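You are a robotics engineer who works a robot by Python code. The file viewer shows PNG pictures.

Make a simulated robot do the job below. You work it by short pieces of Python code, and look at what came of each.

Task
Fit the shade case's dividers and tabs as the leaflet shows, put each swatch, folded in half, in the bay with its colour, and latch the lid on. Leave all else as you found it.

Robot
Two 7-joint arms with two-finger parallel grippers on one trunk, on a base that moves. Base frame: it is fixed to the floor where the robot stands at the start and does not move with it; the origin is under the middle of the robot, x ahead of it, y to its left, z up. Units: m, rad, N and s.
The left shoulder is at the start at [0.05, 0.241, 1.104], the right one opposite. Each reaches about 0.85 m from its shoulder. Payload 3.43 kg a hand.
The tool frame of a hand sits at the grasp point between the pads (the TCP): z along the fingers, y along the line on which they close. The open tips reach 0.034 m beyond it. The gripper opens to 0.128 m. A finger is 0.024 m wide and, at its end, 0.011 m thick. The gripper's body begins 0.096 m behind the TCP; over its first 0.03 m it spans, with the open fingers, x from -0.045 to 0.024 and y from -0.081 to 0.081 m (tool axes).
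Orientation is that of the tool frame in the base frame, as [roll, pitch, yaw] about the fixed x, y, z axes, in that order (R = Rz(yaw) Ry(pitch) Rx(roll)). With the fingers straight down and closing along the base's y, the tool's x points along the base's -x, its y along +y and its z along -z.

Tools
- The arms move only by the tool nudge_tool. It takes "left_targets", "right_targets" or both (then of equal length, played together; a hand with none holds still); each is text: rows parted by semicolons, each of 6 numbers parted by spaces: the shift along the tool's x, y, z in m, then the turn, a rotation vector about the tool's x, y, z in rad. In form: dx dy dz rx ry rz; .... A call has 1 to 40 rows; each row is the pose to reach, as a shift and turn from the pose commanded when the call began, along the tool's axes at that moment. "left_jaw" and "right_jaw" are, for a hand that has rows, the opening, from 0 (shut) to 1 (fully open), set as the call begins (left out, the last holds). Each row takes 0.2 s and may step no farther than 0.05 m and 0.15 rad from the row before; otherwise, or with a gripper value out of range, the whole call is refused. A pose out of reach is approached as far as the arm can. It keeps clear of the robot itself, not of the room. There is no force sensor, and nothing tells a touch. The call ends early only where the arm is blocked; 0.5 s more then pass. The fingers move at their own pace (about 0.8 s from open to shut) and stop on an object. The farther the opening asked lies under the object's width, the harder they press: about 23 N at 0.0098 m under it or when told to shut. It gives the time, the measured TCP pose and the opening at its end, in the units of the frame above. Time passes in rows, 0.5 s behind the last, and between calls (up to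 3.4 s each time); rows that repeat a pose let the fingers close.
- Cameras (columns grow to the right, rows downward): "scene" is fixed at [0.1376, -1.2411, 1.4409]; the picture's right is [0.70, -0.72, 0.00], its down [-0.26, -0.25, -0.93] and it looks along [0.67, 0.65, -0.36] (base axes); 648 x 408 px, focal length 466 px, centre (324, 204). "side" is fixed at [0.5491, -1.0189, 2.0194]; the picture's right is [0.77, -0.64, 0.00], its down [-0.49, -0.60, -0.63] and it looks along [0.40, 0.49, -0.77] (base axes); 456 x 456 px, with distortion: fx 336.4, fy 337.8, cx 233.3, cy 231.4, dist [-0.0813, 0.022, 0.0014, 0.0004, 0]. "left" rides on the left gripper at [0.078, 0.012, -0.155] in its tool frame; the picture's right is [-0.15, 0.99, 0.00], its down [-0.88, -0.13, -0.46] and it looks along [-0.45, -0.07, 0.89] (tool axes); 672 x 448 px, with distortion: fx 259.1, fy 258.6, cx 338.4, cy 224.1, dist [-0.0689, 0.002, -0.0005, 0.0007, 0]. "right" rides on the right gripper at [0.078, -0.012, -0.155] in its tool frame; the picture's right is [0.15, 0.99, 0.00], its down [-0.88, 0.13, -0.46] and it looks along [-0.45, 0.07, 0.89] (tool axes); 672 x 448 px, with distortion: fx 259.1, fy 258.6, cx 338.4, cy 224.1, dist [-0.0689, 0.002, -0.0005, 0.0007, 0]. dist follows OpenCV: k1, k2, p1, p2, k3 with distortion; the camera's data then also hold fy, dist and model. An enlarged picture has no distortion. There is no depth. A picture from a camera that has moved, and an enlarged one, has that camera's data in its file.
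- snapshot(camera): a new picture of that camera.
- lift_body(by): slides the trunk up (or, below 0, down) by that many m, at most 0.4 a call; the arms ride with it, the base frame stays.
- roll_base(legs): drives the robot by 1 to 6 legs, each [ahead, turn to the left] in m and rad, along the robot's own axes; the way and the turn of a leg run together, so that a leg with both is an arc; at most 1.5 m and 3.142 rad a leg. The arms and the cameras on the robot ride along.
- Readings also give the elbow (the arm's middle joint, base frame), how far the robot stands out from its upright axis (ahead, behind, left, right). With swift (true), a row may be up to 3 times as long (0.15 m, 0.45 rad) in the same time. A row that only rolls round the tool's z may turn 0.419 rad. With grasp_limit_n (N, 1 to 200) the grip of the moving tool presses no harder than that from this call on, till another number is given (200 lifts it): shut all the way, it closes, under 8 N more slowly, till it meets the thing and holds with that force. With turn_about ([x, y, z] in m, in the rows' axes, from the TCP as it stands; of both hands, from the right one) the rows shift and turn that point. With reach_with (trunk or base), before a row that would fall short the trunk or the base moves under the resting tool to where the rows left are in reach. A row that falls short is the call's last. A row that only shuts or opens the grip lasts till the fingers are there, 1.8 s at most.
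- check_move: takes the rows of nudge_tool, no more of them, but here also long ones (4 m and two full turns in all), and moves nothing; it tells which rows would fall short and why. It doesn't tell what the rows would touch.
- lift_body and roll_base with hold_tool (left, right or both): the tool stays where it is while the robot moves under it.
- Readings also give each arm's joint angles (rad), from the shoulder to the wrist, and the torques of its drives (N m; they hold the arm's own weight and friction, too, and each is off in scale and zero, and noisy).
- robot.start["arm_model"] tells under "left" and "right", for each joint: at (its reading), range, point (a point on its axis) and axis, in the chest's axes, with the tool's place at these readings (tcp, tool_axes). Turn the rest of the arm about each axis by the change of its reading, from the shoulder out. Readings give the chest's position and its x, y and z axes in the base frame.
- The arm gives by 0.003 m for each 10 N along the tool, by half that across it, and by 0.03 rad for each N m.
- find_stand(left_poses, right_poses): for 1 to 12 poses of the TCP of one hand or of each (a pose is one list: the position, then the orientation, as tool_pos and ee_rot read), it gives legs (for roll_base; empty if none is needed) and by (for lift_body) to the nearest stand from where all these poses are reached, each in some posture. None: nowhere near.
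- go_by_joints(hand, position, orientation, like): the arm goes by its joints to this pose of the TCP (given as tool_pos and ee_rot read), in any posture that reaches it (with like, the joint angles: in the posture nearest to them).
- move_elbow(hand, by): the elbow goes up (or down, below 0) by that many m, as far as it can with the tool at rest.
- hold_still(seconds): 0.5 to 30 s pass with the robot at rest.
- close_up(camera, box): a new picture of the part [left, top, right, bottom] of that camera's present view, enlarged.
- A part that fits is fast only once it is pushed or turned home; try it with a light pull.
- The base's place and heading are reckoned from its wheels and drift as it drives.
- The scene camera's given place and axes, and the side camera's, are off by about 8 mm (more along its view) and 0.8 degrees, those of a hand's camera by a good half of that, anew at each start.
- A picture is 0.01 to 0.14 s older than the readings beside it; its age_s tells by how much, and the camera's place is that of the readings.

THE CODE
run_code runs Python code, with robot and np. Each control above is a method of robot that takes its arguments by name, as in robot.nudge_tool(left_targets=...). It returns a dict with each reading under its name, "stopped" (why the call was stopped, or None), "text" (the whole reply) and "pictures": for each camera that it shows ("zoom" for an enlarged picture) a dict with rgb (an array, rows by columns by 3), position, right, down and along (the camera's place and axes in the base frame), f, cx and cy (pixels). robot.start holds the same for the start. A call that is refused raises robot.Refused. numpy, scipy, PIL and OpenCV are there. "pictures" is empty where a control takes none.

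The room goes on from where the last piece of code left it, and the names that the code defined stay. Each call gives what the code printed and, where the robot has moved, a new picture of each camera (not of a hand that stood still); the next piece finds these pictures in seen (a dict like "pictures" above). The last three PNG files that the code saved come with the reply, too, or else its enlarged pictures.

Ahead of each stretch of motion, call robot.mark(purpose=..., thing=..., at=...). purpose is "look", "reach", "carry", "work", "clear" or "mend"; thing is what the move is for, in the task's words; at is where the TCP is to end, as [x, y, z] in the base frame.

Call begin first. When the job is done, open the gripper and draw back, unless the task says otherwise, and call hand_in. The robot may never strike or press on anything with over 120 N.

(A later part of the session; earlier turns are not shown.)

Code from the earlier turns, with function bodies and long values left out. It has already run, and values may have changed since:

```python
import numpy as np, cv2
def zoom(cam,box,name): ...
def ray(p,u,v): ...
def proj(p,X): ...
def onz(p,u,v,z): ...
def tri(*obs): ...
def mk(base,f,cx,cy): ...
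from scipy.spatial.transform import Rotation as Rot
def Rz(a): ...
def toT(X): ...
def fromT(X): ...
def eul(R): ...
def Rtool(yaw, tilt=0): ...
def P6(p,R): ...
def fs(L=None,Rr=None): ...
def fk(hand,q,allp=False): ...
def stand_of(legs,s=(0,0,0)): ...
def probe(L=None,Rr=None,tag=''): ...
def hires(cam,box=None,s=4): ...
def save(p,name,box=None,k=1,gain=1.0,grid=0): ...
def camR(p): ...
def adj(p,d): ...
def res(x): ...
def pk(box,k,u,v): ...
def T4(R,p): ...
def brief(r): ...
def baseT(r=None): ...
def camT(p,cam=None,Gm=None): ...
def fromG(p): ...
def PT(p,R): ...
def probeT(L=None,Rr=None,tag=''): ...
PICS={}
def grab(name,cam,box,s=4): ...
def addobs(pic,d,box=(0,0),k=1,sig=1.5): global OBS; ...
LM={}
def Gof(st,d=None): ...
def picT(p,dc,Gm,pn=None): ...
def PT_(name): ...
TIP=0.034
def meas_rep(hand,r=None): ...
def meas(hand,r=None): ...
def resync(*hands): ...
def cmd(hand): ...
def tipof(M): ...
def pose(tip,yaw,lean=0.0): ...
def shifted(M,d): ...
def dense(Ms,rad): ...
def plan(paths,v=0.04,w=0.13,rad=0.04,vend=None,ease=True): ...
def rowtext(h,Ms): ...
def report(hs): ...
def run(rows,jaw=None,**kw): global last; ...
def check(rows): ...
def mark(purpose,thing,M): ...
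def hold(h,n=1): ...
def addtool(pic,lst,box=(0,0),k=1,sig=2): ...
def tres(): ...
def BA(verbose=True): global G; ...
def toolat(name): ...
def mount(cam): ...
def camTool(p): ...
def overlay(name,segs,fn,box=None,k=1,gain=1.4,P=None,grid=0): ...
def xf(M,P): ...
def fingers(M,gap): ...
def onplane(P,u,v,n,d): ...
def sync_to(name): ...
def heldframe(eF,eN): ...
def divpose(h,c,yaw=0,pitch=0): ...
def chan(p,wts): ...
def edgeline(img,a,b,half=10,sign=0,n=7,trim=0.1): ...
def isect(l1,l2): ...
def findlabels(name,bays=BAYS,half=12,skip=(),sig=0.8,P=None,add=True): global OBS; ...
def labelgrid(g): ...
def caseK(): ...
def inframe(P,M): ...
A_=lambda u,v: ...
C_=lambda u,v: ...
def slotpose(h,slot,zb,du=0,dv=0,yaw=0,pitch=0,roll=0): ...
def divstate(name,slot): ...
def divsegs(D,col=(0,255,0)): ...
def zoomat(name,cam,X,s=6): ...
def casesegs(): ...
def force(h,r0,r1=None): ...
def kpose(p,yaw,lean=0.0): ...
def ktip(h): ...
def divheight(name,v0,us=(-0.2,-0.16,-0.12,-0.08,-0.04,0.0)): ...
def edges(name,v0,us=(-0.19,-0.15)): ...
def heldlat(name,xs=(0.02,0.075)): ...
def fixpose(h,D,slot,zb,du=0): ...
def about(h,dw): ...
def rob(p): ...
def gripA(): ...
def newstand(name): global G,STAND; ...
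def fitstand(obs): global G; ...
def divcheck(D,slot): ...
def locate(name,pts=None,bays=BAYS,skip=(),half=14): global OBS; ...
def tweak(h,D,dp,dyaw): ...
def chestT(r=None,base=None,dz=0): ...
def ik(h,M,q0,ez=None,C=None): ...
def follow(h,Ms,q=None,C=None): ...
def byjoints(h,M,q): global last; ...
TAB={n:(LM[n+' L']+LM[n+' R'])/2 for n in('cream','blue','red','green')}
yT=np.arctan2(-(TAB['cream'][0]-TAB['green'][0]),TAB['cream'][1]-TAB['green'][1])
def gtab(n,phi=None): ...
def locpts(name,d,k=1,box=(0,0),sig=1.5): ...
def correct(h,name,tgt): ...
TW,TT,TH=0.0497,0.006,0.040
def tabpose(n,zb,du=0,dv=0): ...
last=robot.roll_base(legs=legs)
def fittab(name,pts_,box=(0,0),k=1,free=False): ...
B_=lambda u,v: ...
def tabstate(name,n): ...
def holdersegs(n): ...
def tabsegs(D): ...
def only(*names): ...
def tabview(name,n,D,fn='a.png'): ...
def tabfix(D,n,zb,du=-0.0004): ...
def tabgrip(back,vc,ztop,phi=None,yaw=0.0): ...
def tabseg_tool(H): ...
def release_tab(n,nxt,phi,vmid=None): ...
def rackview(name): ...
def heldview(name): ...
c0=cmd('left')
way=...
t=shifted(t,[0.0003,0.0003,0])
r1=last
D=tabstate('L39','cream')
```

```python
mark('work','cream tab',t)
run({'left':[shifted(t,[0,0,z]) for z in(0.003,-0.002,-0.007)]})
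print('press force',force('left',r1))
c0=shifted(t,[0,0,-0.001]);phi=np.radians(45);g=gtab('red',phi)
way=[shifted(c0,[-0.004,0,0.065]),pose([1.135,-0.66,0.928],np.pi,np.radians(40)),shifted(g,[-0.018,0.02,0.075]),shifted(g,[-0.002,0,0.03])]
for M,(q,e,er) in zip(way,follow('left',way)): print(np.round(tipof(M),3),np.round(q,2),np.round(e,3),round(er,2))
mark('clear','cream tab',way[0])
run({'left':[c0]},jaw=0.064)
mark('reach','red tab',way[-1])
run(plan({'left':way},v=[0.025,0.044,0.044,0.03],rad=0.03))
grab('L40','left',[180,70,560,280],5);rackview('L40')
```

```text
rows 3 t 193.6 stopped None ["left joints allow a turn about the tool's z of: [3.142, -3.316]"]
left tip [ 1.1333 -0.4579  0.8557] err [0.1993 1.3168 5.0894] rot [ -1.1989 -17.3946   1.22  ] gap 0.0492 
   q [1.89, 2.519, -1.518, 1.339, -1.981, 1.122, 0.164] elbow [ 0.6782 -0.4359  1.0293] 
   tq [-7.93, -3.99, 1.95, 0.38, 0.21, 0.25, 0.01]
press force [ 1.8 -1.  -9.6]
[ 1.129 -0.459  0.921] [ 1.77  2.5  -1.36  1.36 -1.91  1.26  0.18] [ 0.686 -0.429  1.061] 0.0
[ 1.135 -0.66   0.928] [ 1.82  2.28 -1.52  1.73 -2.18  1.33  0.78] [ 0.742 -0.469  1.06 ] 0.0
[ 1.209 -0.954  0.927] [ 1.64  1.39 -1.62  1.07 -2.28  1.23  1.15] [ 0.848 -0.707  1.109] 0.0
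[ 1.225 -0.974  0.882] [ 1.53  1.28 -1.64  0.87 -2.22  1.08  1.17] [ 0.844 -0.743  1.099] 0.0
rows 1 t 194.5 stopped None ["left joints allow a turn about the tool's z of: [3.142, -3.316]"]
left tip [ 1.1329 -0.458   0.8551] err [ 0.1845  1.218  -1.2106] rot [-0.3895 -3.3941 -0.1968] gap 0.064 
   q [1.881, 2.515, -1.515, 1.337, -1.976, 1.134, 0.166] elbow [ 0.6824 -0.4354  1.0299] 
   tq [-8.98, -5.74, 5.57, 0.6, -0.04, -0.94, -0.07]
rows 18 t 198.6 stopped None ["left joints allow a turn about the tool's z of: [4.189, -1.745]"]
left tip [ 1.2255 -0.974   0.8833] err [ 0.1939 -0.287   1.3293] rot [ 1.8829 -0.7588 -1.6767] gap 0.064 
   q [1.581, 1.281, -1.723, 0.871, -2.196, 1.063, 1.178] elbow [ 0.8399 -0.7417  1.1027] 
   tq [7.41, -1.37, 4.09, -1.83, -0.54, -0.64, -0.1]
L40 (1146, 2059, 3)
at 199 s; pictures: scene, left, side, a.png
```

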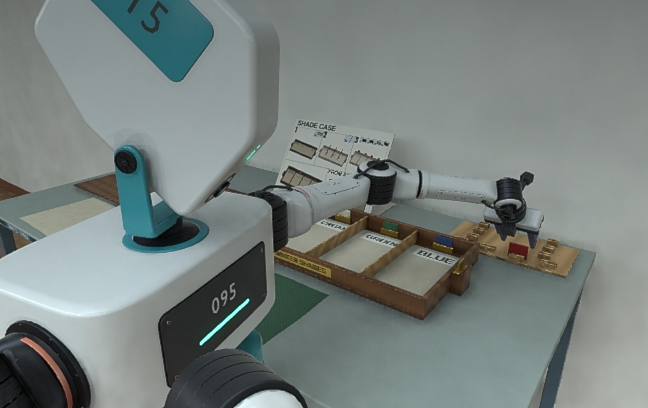

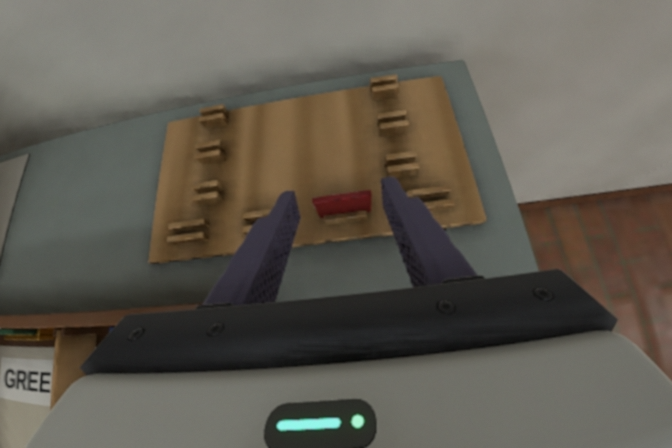

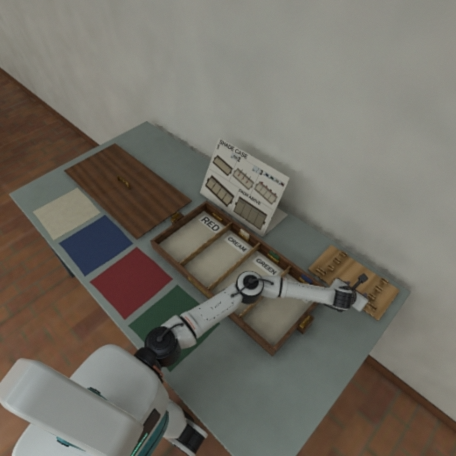

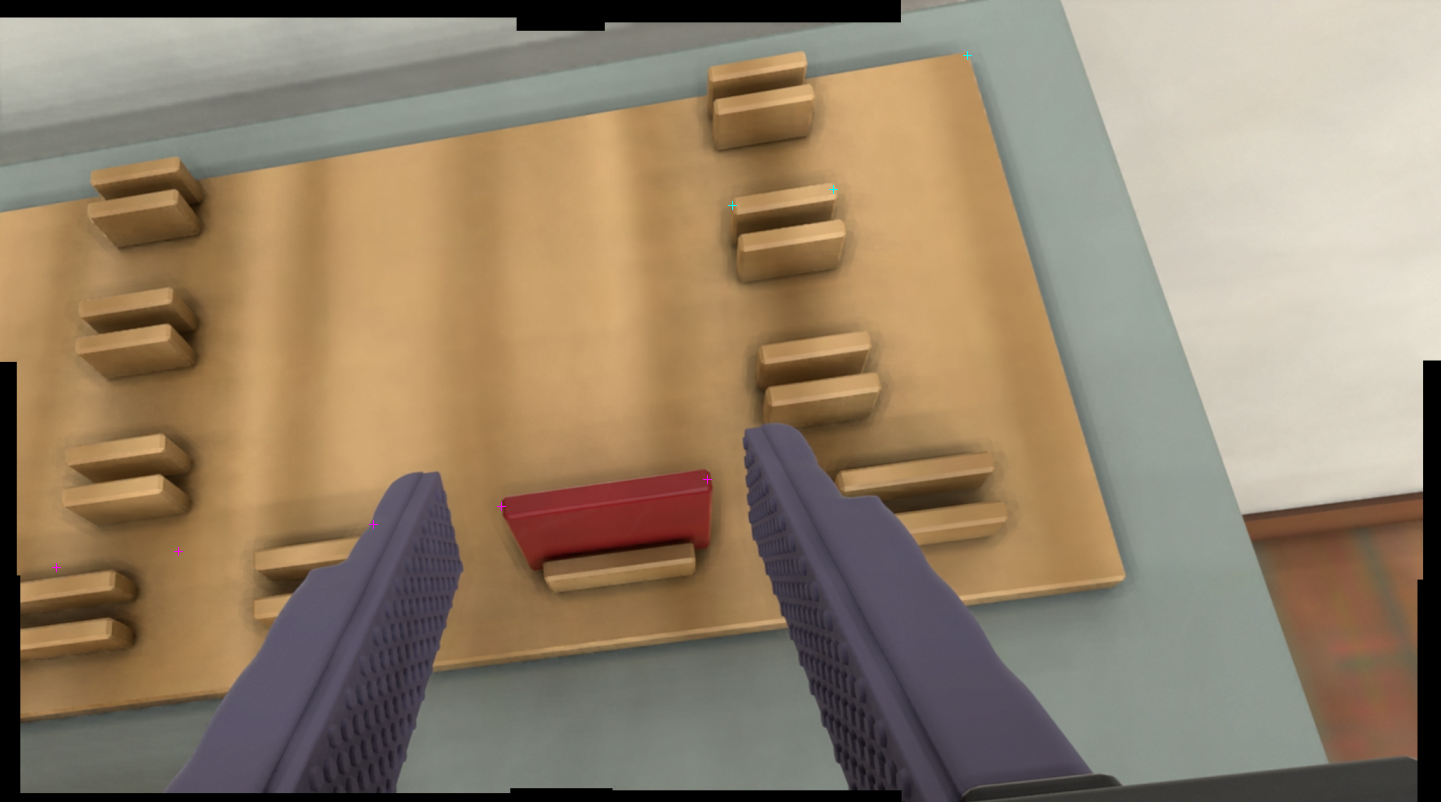

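```python
gc=shifted(g,[-0.0010,-0.0005,-0.0005])
mark('reach','red tab',gc)
run(plan({'left':[gc]},v=0.014))
run(hold('left'),jaw=0.0)
grab('L41','left',[280,150,400,230],6)
HELDT=np.linalg.inv(g)@T4(Rz(yT),TAB['red']+[0.004,0,-TH+0.001]);heldview('L41')
```

```text
rows 3 t 200.1 stopped None ["left joints allow a turn about the tool's z of: [4.189, -1.745]"]
left tip [ 1.2266 -0.9744  0.852 ] err [ 0.3556 -0.1625  0.5294] rot [ 1.8829 -0.7588 -1.6767] gap 0.064 
   q [1.503, 1.255, -1.731, 0.827, -2.173, 0.993, 1.213] elbow [ 0.8402 -0.7491  1.093 ] 
   tq [8.47, -0.17, 3.81, -2.29, -0.58, -0.42, -0.04]
rows 1 t 201.4 stopped None ["left joints allow a turn about the tool's z of: [4.189, -1.745]"]
left tip [ 1.2267 -0.9744  0.8519] err [ 0.4694 -0.0786  0.5295] rot [ 1.1739  0.2392 -2.3846] gap 0.0487 
   q [1.503, 1.255, -1.731, 0.827, -2.173, 0.993, 1.213] elbow [ 0.8402 -0.7491  1.093 ] 
   tq [7.98, -0.06, 3.69, -2.03, -0.63, -0.52, -0.03]
L41 (485, 728, 3)
at 201 s; pictures: scene, left, side, a.png
```

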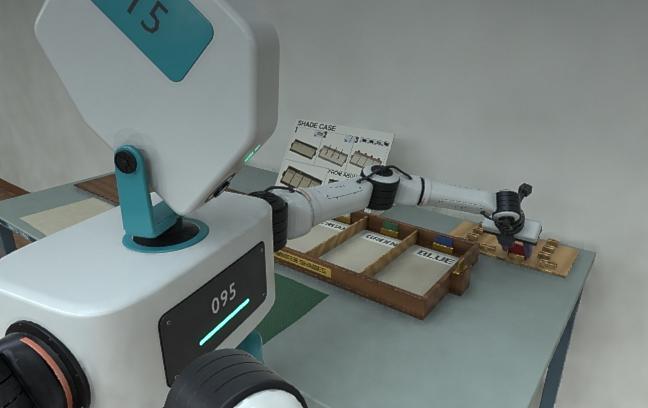

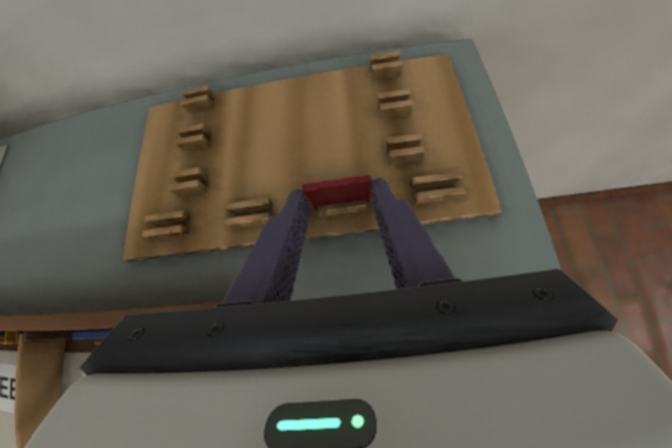

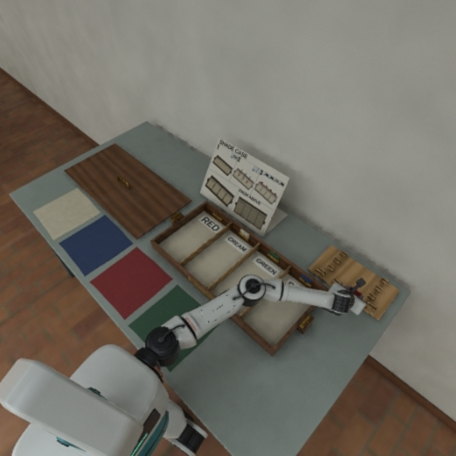

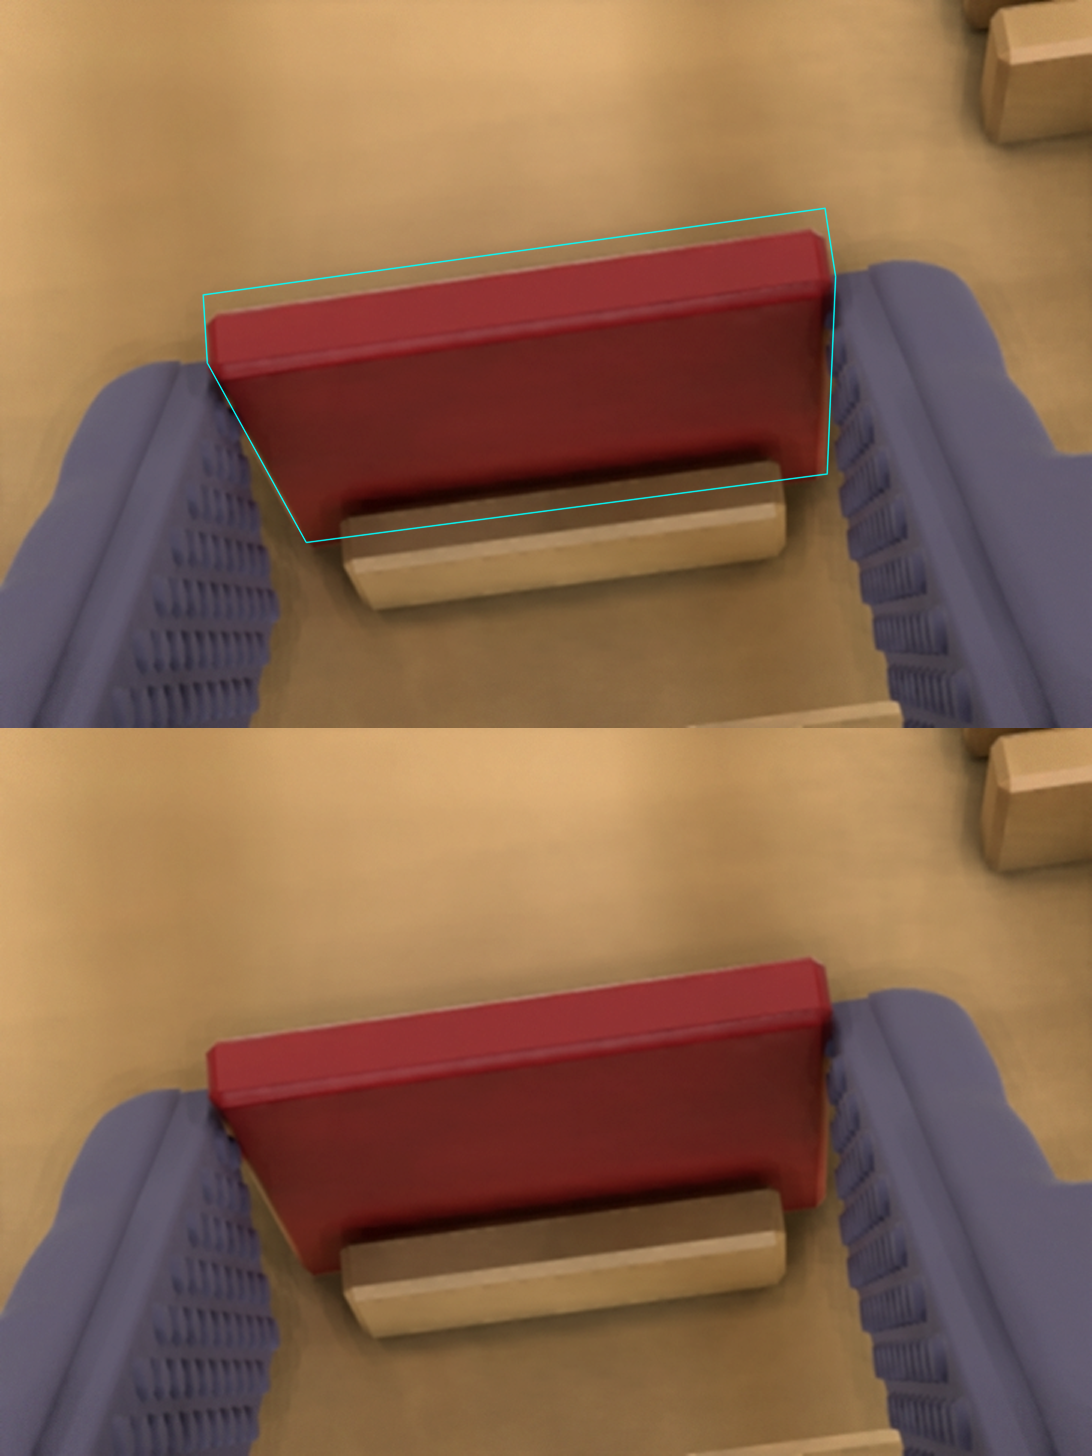

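```python
HELDT=fittab('L41',[(215,317),(812,230),(226,379),(820,296),(315,547),(818,480)],k=1.5)
c0=cmd('left')
def leanby(M,deg): return T4(Rot.from_rotvec([0,-np.radians(deg),0]).as_matrix()@M[:3,:3],[0,0,0])@np.eye(4)+np.c_[np.zeros((4,3)),np.r_[tipof(M)-TIP*(Rot.from_rotvec([0,-np.radians(deg),0]).as_matrix()@M[:3,2]),0]]
way=[shifted(c0,[0,0,0.025]),shifted(c0,[-0.005,0.005,0.08]),leanby(tabpose('green',0.085,-0.004,0.0),-8),leanby(tabpose('cream',0.085,-0.006),-12),leanby(tabpose('red',0.075,-0.006,-0.02),-6),tabpose('red',0.024,-0.003)]
rows=plan({'left':way},v=[0.012,0.025,0.044,0.044,0.044,0.02],rad=0.025)
for M,(q,e,er) in zip(rows['left'],follow('left',rows['left'])): print(np.round(tipof(M),3),round(np.degrees(np.arcsin(M[0,2]))),np.round(q,2),np.round(e,3),round(er,2))
check(rows)
```

```text
tab [-1.   0.1 -0.4 -4.1 -5.4  2.6  6.  40. ] res [ 0.8 -1.8 -0.3 -0.6 -0.9  1.5  0.4  0.7  0.2  0.3 -0.2 -0.2]
[ 1.226 -0.974  0.855] 45 [ 1.51  1.26 -1.73  0.84 -2.18  1.01  1.22] [ 0.843 -0.749  1.095] 0.0
[ 1.226 -0.974  0.864] 45 [ 1.53  1.26 -1.72  0.85 -2.18  1.03  1.21] [ 0.844 -0.747  1.097] 0.0
[ 1.226 -0.974  0.875] 45 [ 1.56  1.27 -1.72  0.86 -2.19  1.05  1.19] [ 0.844 -0.745  1.1  ] 0.0
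[ 1.225 -0.973  0.895] 45 [ 1.61  1.29 -1.7   0.89 -2.21  1.1   1.16] [ 0.845 -0.74   1.105] 0.0
[ 1.222 -0.969  0.918] 45 [ 1.66  1.31 -1.68  0.92 -2.23  1.16  1.13] [ 0.846 -0.733  1.111] 0.0
[ 1.214 -0.94   0.932] 44 [ 1.71  1.42 -1.66  1.07 -2.25  1.23  1.12] [ 0.848 -0.698  1.111] 0.0
[ 1.203 -0.898  0.933] 43 [ 1.73  1.56 -1.64  1.23 -2.26  1.27  1.1 ] [ 0.845 -0.655  1.106] 0.0
[ 1.192 -0.857  0.934] 42 [ 1.74  1.7  -1.62  1.35 -2.26  1.3   1.07] [ 0.837 -0.615  1.1  ] 0.0
[ 1.181 -0.816  0.936] 41 [ 1.75  1.82 -1.59  1.45 -2.24  1.33  1.02] [ 0.824 -0.58   1.094] 0.0
[ 1.171 -0.775  0.937] 40 [ 1.76  1.94 -1.55  1.53 -2.22  1.35  0.96] [ 0.808 -0.548  1.087] 0.0
[ 1.16  -0.734  0.938] 39 [ 1.76  2.05 -1.52  1.59 -2.19  1.36  0.89] [ 0.79  -0.519  1.081] 0.0
[ 1.149 -0.692  0.939] 38 [ 1.77  2.15 -1.48  1.63 -2.15  1.37  0.81] [ 0.77  -0.494  1.076] 0.0
[ 1.139 -0.651  0.94 ] 37 [ 1.77  2.25 -1.44  1.65 -2.11  1.37  0.72] [ 0.749 -0.473  1.071] 0.0
[ 1.132 -0.609  0.941] 36 [ 1.77  2.33 -1.41  1.63 -2.06  1.37  0.61] [ 0.73  -0.457  1.068] 0.0
[ 1.132 -0.567  0.941] 35 [ 1.77  2.38 -1.37  1.56 -2.02  1.36  0.49] [ 0.717 -0.448  1.066] 0.0
[ 1.131 -0.524  0.941] 34 [ 1.77  2.42 -1.34  1.48 -1.97  1.36  0.36] [ 0.707 -0.441  1.066] 0.0
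[ 1.13  -0.482  0.941] 33 [ 1.76  2.44 -1.3   1.37 -1.93  1.35  0.22] [ 0.702 -0.437  1.068] 0.0
[ 1.13  -0.439  0.939] 33 [ 1.75  2.46 -1.27  1.26 -1.9   1.33  0.09] [ 0.696 -0.433  1.068] 0.0
[ 1.13  -0.397  0.937] 35 [ 1.77  2.48 -1.25  1.16 -1.88  1.29 -0.05] [ 0.69  -0.43   1.065] 0.0
[ 1.129 -0.354  0.934] 37 [ 1.77  2.48 -1.21  1.02 -1.86  1.25 -0.2 ] [ 0.689 -0.43   1.065] 0.0
[ 1.129 -0.313  0.926] 39 [ 1.78  2.47 -1.17  0.86 -1.82  1.2  -0.36] [ 0.692 -0.432  1.064] 0.0
[ 1.13  -0.301  0.912] 41 [ 1.82  2.48 -1.18  0.83 -1.82  1.15 -0.43] [ 0.69  -0.432  1.053] 0.0
[ 1.131 -0.294  0.894] 43 [ 1.88  2.5  -1.2   0.82 -1.83  1.1  -0.47] [ 0.685 -0.433  1.039] 0.0
[ 1.132 -0.29   0.884] 44 [ 1.91  2.51 -1.21  0.82 -1.83  1.07 -0.5 ] [ 0.683 -0.434  1.031] 0.0
[ 1.132 -0.288  0.88 ] 45 [ 1.93  2.51 -1.21  0.81 -1.83  1.06 -0.52] [ 0.683 -0.434  1.027] 0.0
25 rows: every row is in reach
at 201 s; pictures: scene, side
```

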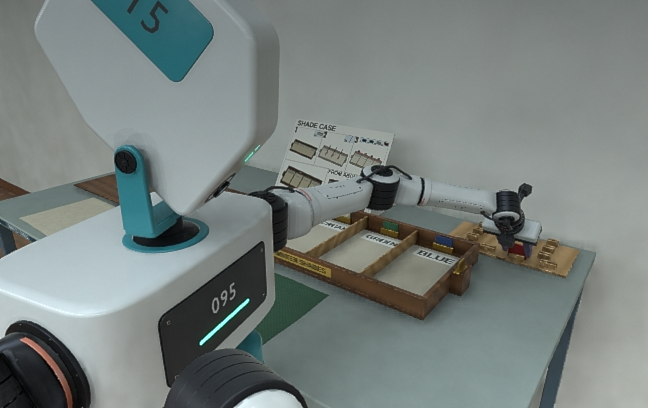

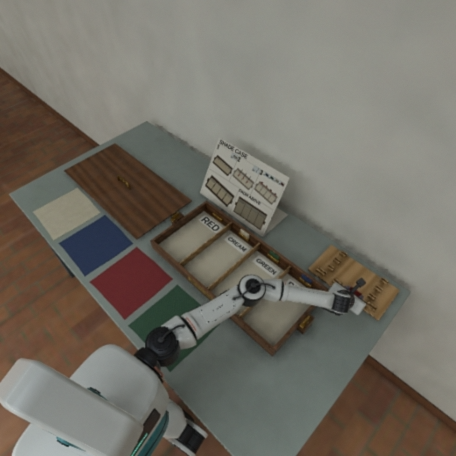

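```python
mark('carry','red tab',way[-1])
run(rows)
grab('L42','left',[0,130,672,330],5)
save(PICS['L42'],'b.png',k=0.4,gain=1.6)
locate('L42',skip=only('CREAM BL','CREAM BR','CREAM FL','CREAM FR','GREEN BL'))
D=tabstate('L42','red'); tabview('L42','red',D)
```

```text
rows 25 t 206.9 stopped None ["left joints allow a turn about the tool's z of: [2.443, -3.665]"]
left tip [ 1.1329 -0.2879  0.8799] err [0.8913 0.0552 0.2135] rot [2.0223 1.8063 4.1766] gap 0.0487 
   q [1.939, 2.496, -1.185, 0.798, -1.861, 1.07, -0.518] elbow [ 0.6864 -0.438   1.0257] 
   tq [-13.37, -6.62, 3.56, 2.36, 0.35, -0.94, -0.08]
L42 (1319, 4059, 3)
L42 pn [-0.3  0.3 -0.3  0.1  0.1  1.8] rms 0.20 4 corners
tab bottom: du -3.1 dv -0.5 z 24.5 mm rpy [2.2 2.6 4.5]
at 207 s; pictures: scene, left, side, b.png, a.png
```

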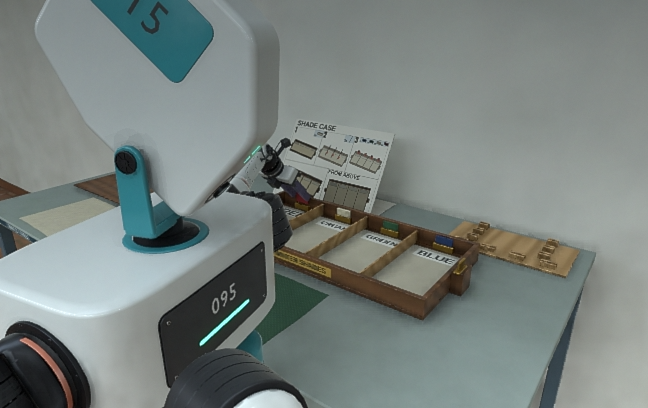

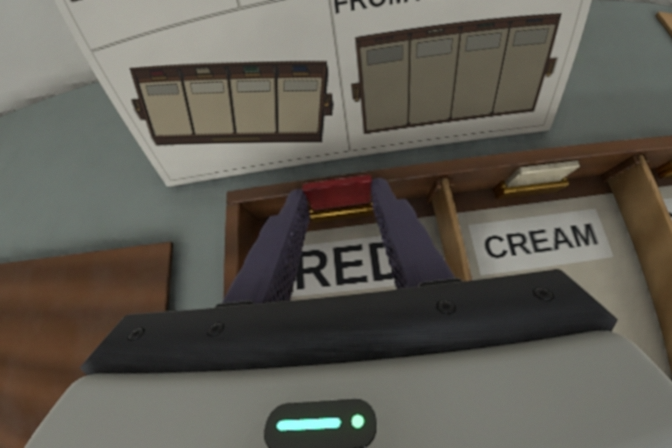

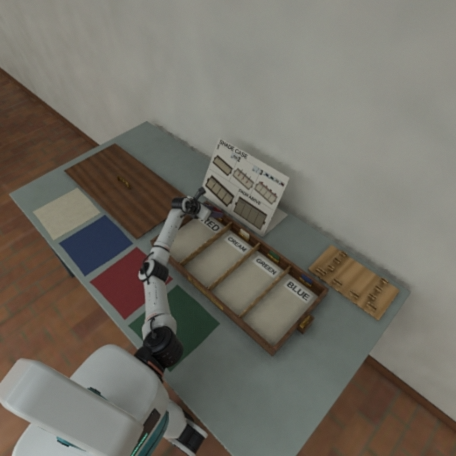

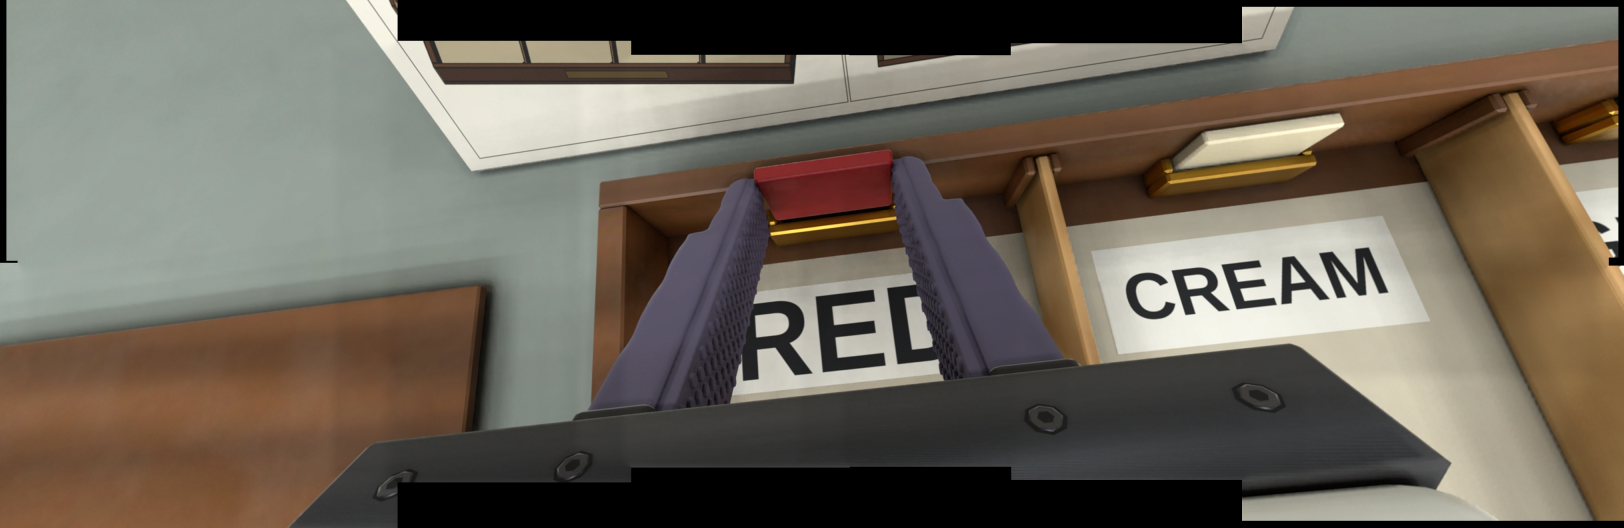

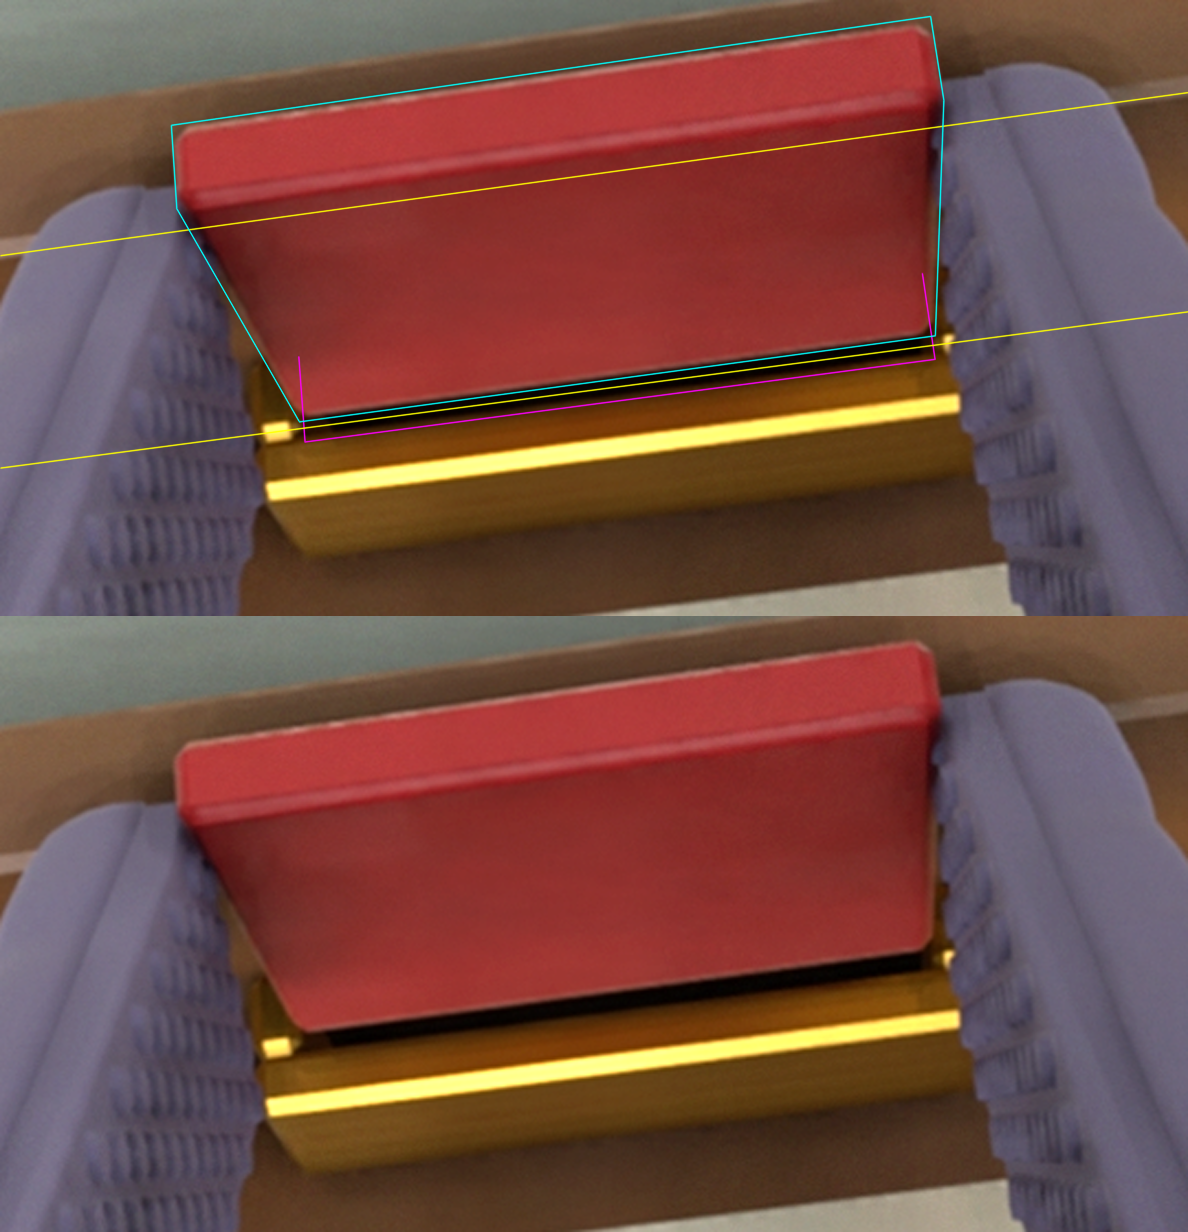

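```python
t=tabfix(D,'red',0.0);r1=last
mark('carry','red tab',t)
run({'left':[shifted(t,[0,0,z]) for z in(0.021,0.018,0.014,0.010,0.007)]})
print('force',force('left',r1))
grab('L43','left',[0,130,672,330],5)
locate('L43',skip=only('CREAM BL','CREAM BR','CREAM FL','CREAM FR'))
D=tabstate('L43','red'); tabview('L43','red',D)
```

```text
rows 5 t 208.3 stopped None ["left joints allow a turn about the tool's z of: [2.443, -3.665]"]
left tip [ 1.1353 -0.2885  0.8628] err [ 0.6627 -1.0775  0.617 ] rot [2.0223 1.8063 4.1766] gap 0.0487 
   q [1.988, 2.482, -1.176, 0.763, -1.899, 1.056, -0.557] elbow [ 0.6931 -0.4446  1.0131] 
   tq [-12.33, -7.0, 3.46, 2.7, 0.36, -0.98, -0.07]
force [ 2.  -0.1 -1.7]
L43 (1319, 4059, 3)
L43 pn [-1.   0.2 -0.2  0.   0.1 -1.2] rms 0.11 4 corners
tab bottom: du -1.3 dv 0.3 z 6.1 mm rpy [1.2 3.3 4.4]
at 208 s; pictures: scene, left, side, a.png
```

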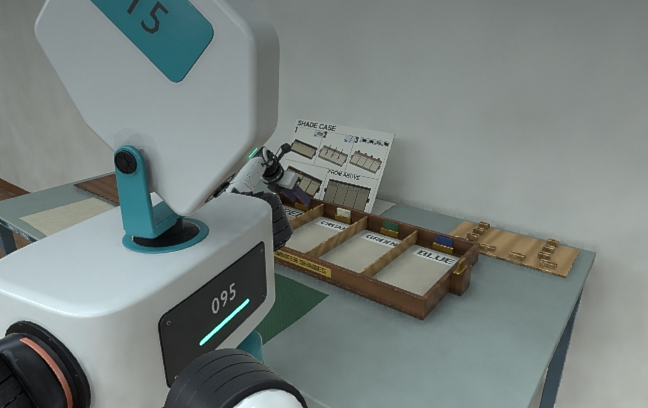

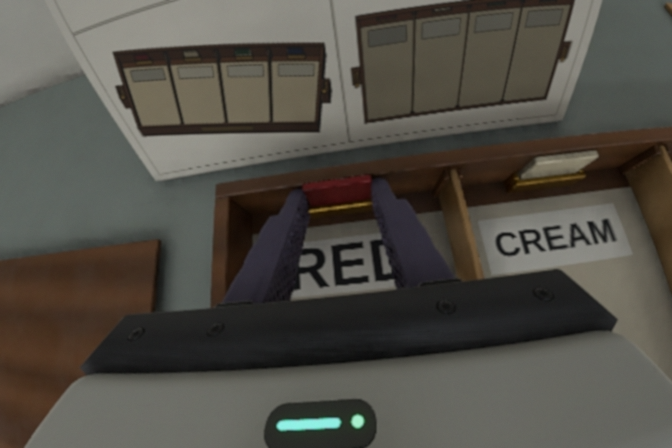

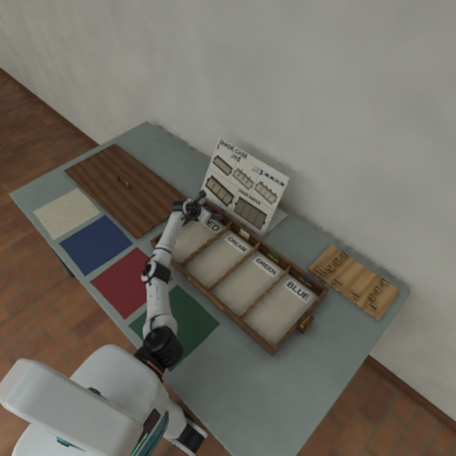

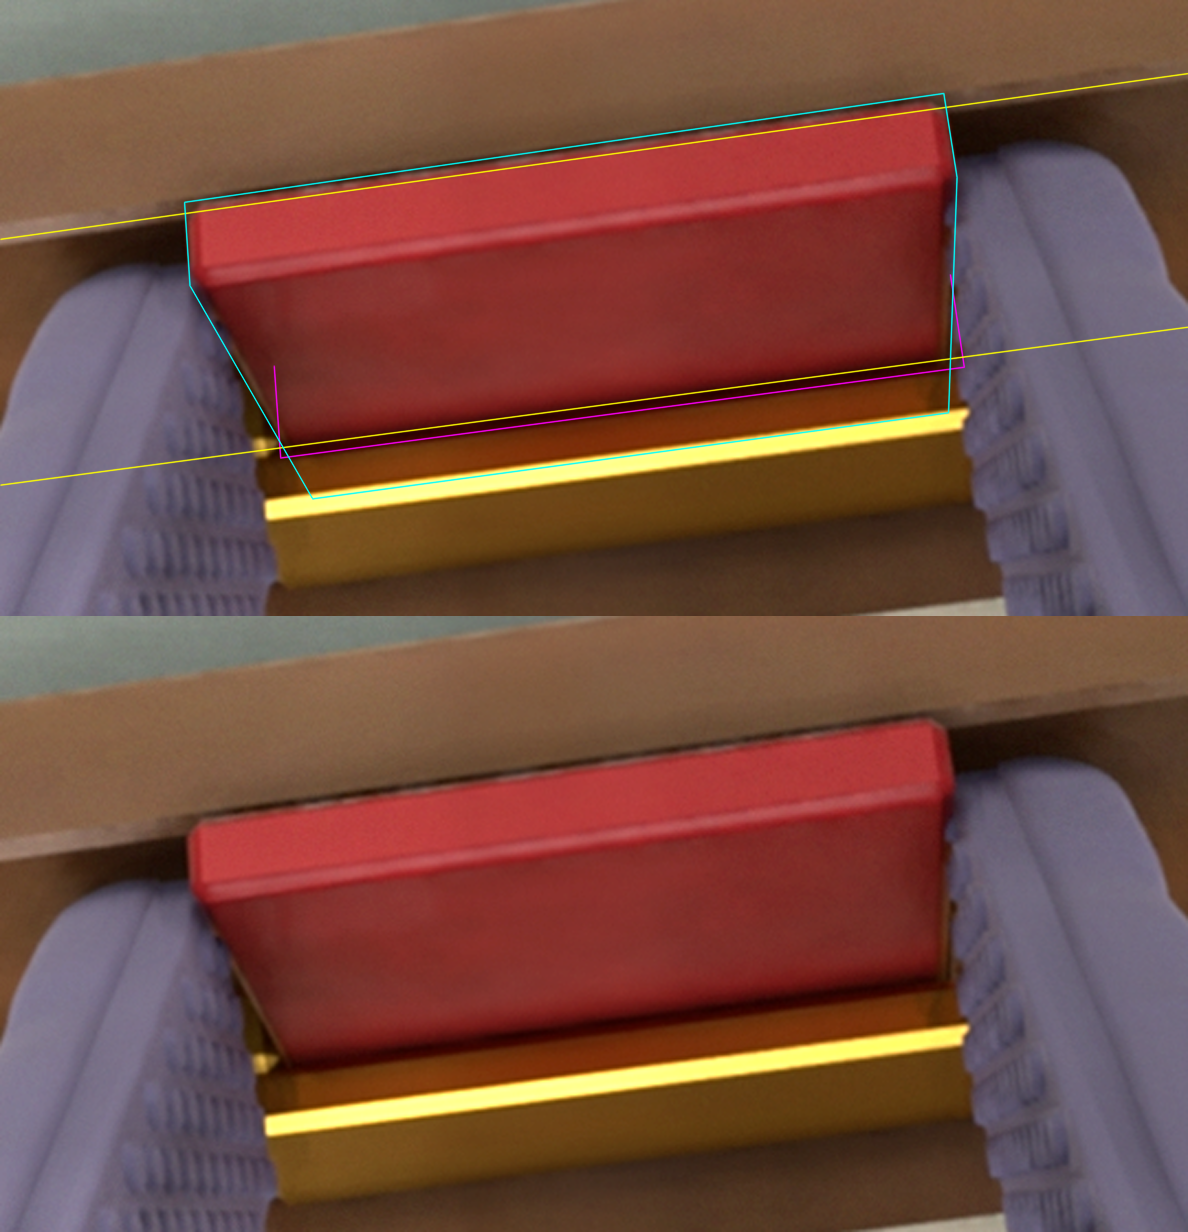

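```python
mark('work','red tab',t)
run({'left':[shifted(t,[0,0,z]) for z in(0.003,-0.002,-0.007)]})
print('press force',force('left',r1))
c0=shifted(t,[0,0,-0.001])
mark('clear','red tab',c0)
run({'left':[c0]},jaw=0.064)
grab('S20','side',[0,130,260,400],5)
save(PICS['S20'],'a.png',gain=1.4)
for c in 'grbc': print(c,[np.round(LM[c+k],4) for k in('FL','FR','BR','BL')])
```

```text
rows 3 t 209.2 stopped None ["left joints allow a turn about the tool's z of: [2.443, -3.665]"]
left tip [ 1.1352 -0.2883  0.8561] err [ 0.1154 -0.6909  7.5169] rot [ -0.8269 -14.1911   2.3588] gap 0.0487 
   q [2.012, 2.485, -1.183, 0.754, -1.89, 1.031, -0.585] elbow [ 0.6889 -0.4443  1.011 ] 
   tq [-8.83, -5.08, -0.25, 0.76, -0.32, 0.11, -0.12]
press force [  6.2   0.1 -13. ]
rows 1 t 210.0 stopped None ["left joints allow a turn about the tool's z of: [2.443, -3.665]"]
left tip [ 1.1348 -0.2889  0.8544] err [ 0.026  -1.2841  0.1169] rot [ 0.592  -2.1926  0.7724] gap 0.0637 
   q [2.002, 2.482, -1.183, 0.747, -1.89, 1.04, -0.579] elbow [ 0.691  -0.448   1.0121] 
   tq [-13.17, -7.49, 3.21, 3.76, 0.54, -1.12, 0.0]
S20 (1429, 1366, 3)
g [array([ 0.5234, -0.4229,  0.8216]), array([ 0.5272, -0.673 ,  0.8217]), array([ 0.7767, -0.67  ,  0.8218]), array([ 0.7736, -0.4205,  0.8215])]
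r [array([ 0.5199, -0.1449,  0.8214]), array([ 0.5275, -0.3946,  0.8216]), array([ 0.7777, -0.3874,  0.821 ]), array([ 0.77  , -0.1371,  0.8211])]
b [array([0.5253, 0.1422, 0.8215]), array([ 0.5203, -0.1077,  0.8217]), array([ 0.7698, -0.114 ,  0.821 ]), array([0.775 , 0.1364, 0.8209])]
c [array([0.526 , 0.4237, 0.8216]), array([0.5177, 0.1746, 0.8219]), array([0.7665, 0.165 , 0.8208]), array([0.7763, 0.413 , 0.821 ])]
at 210 s; pictures: scene, left, side, a.png
```

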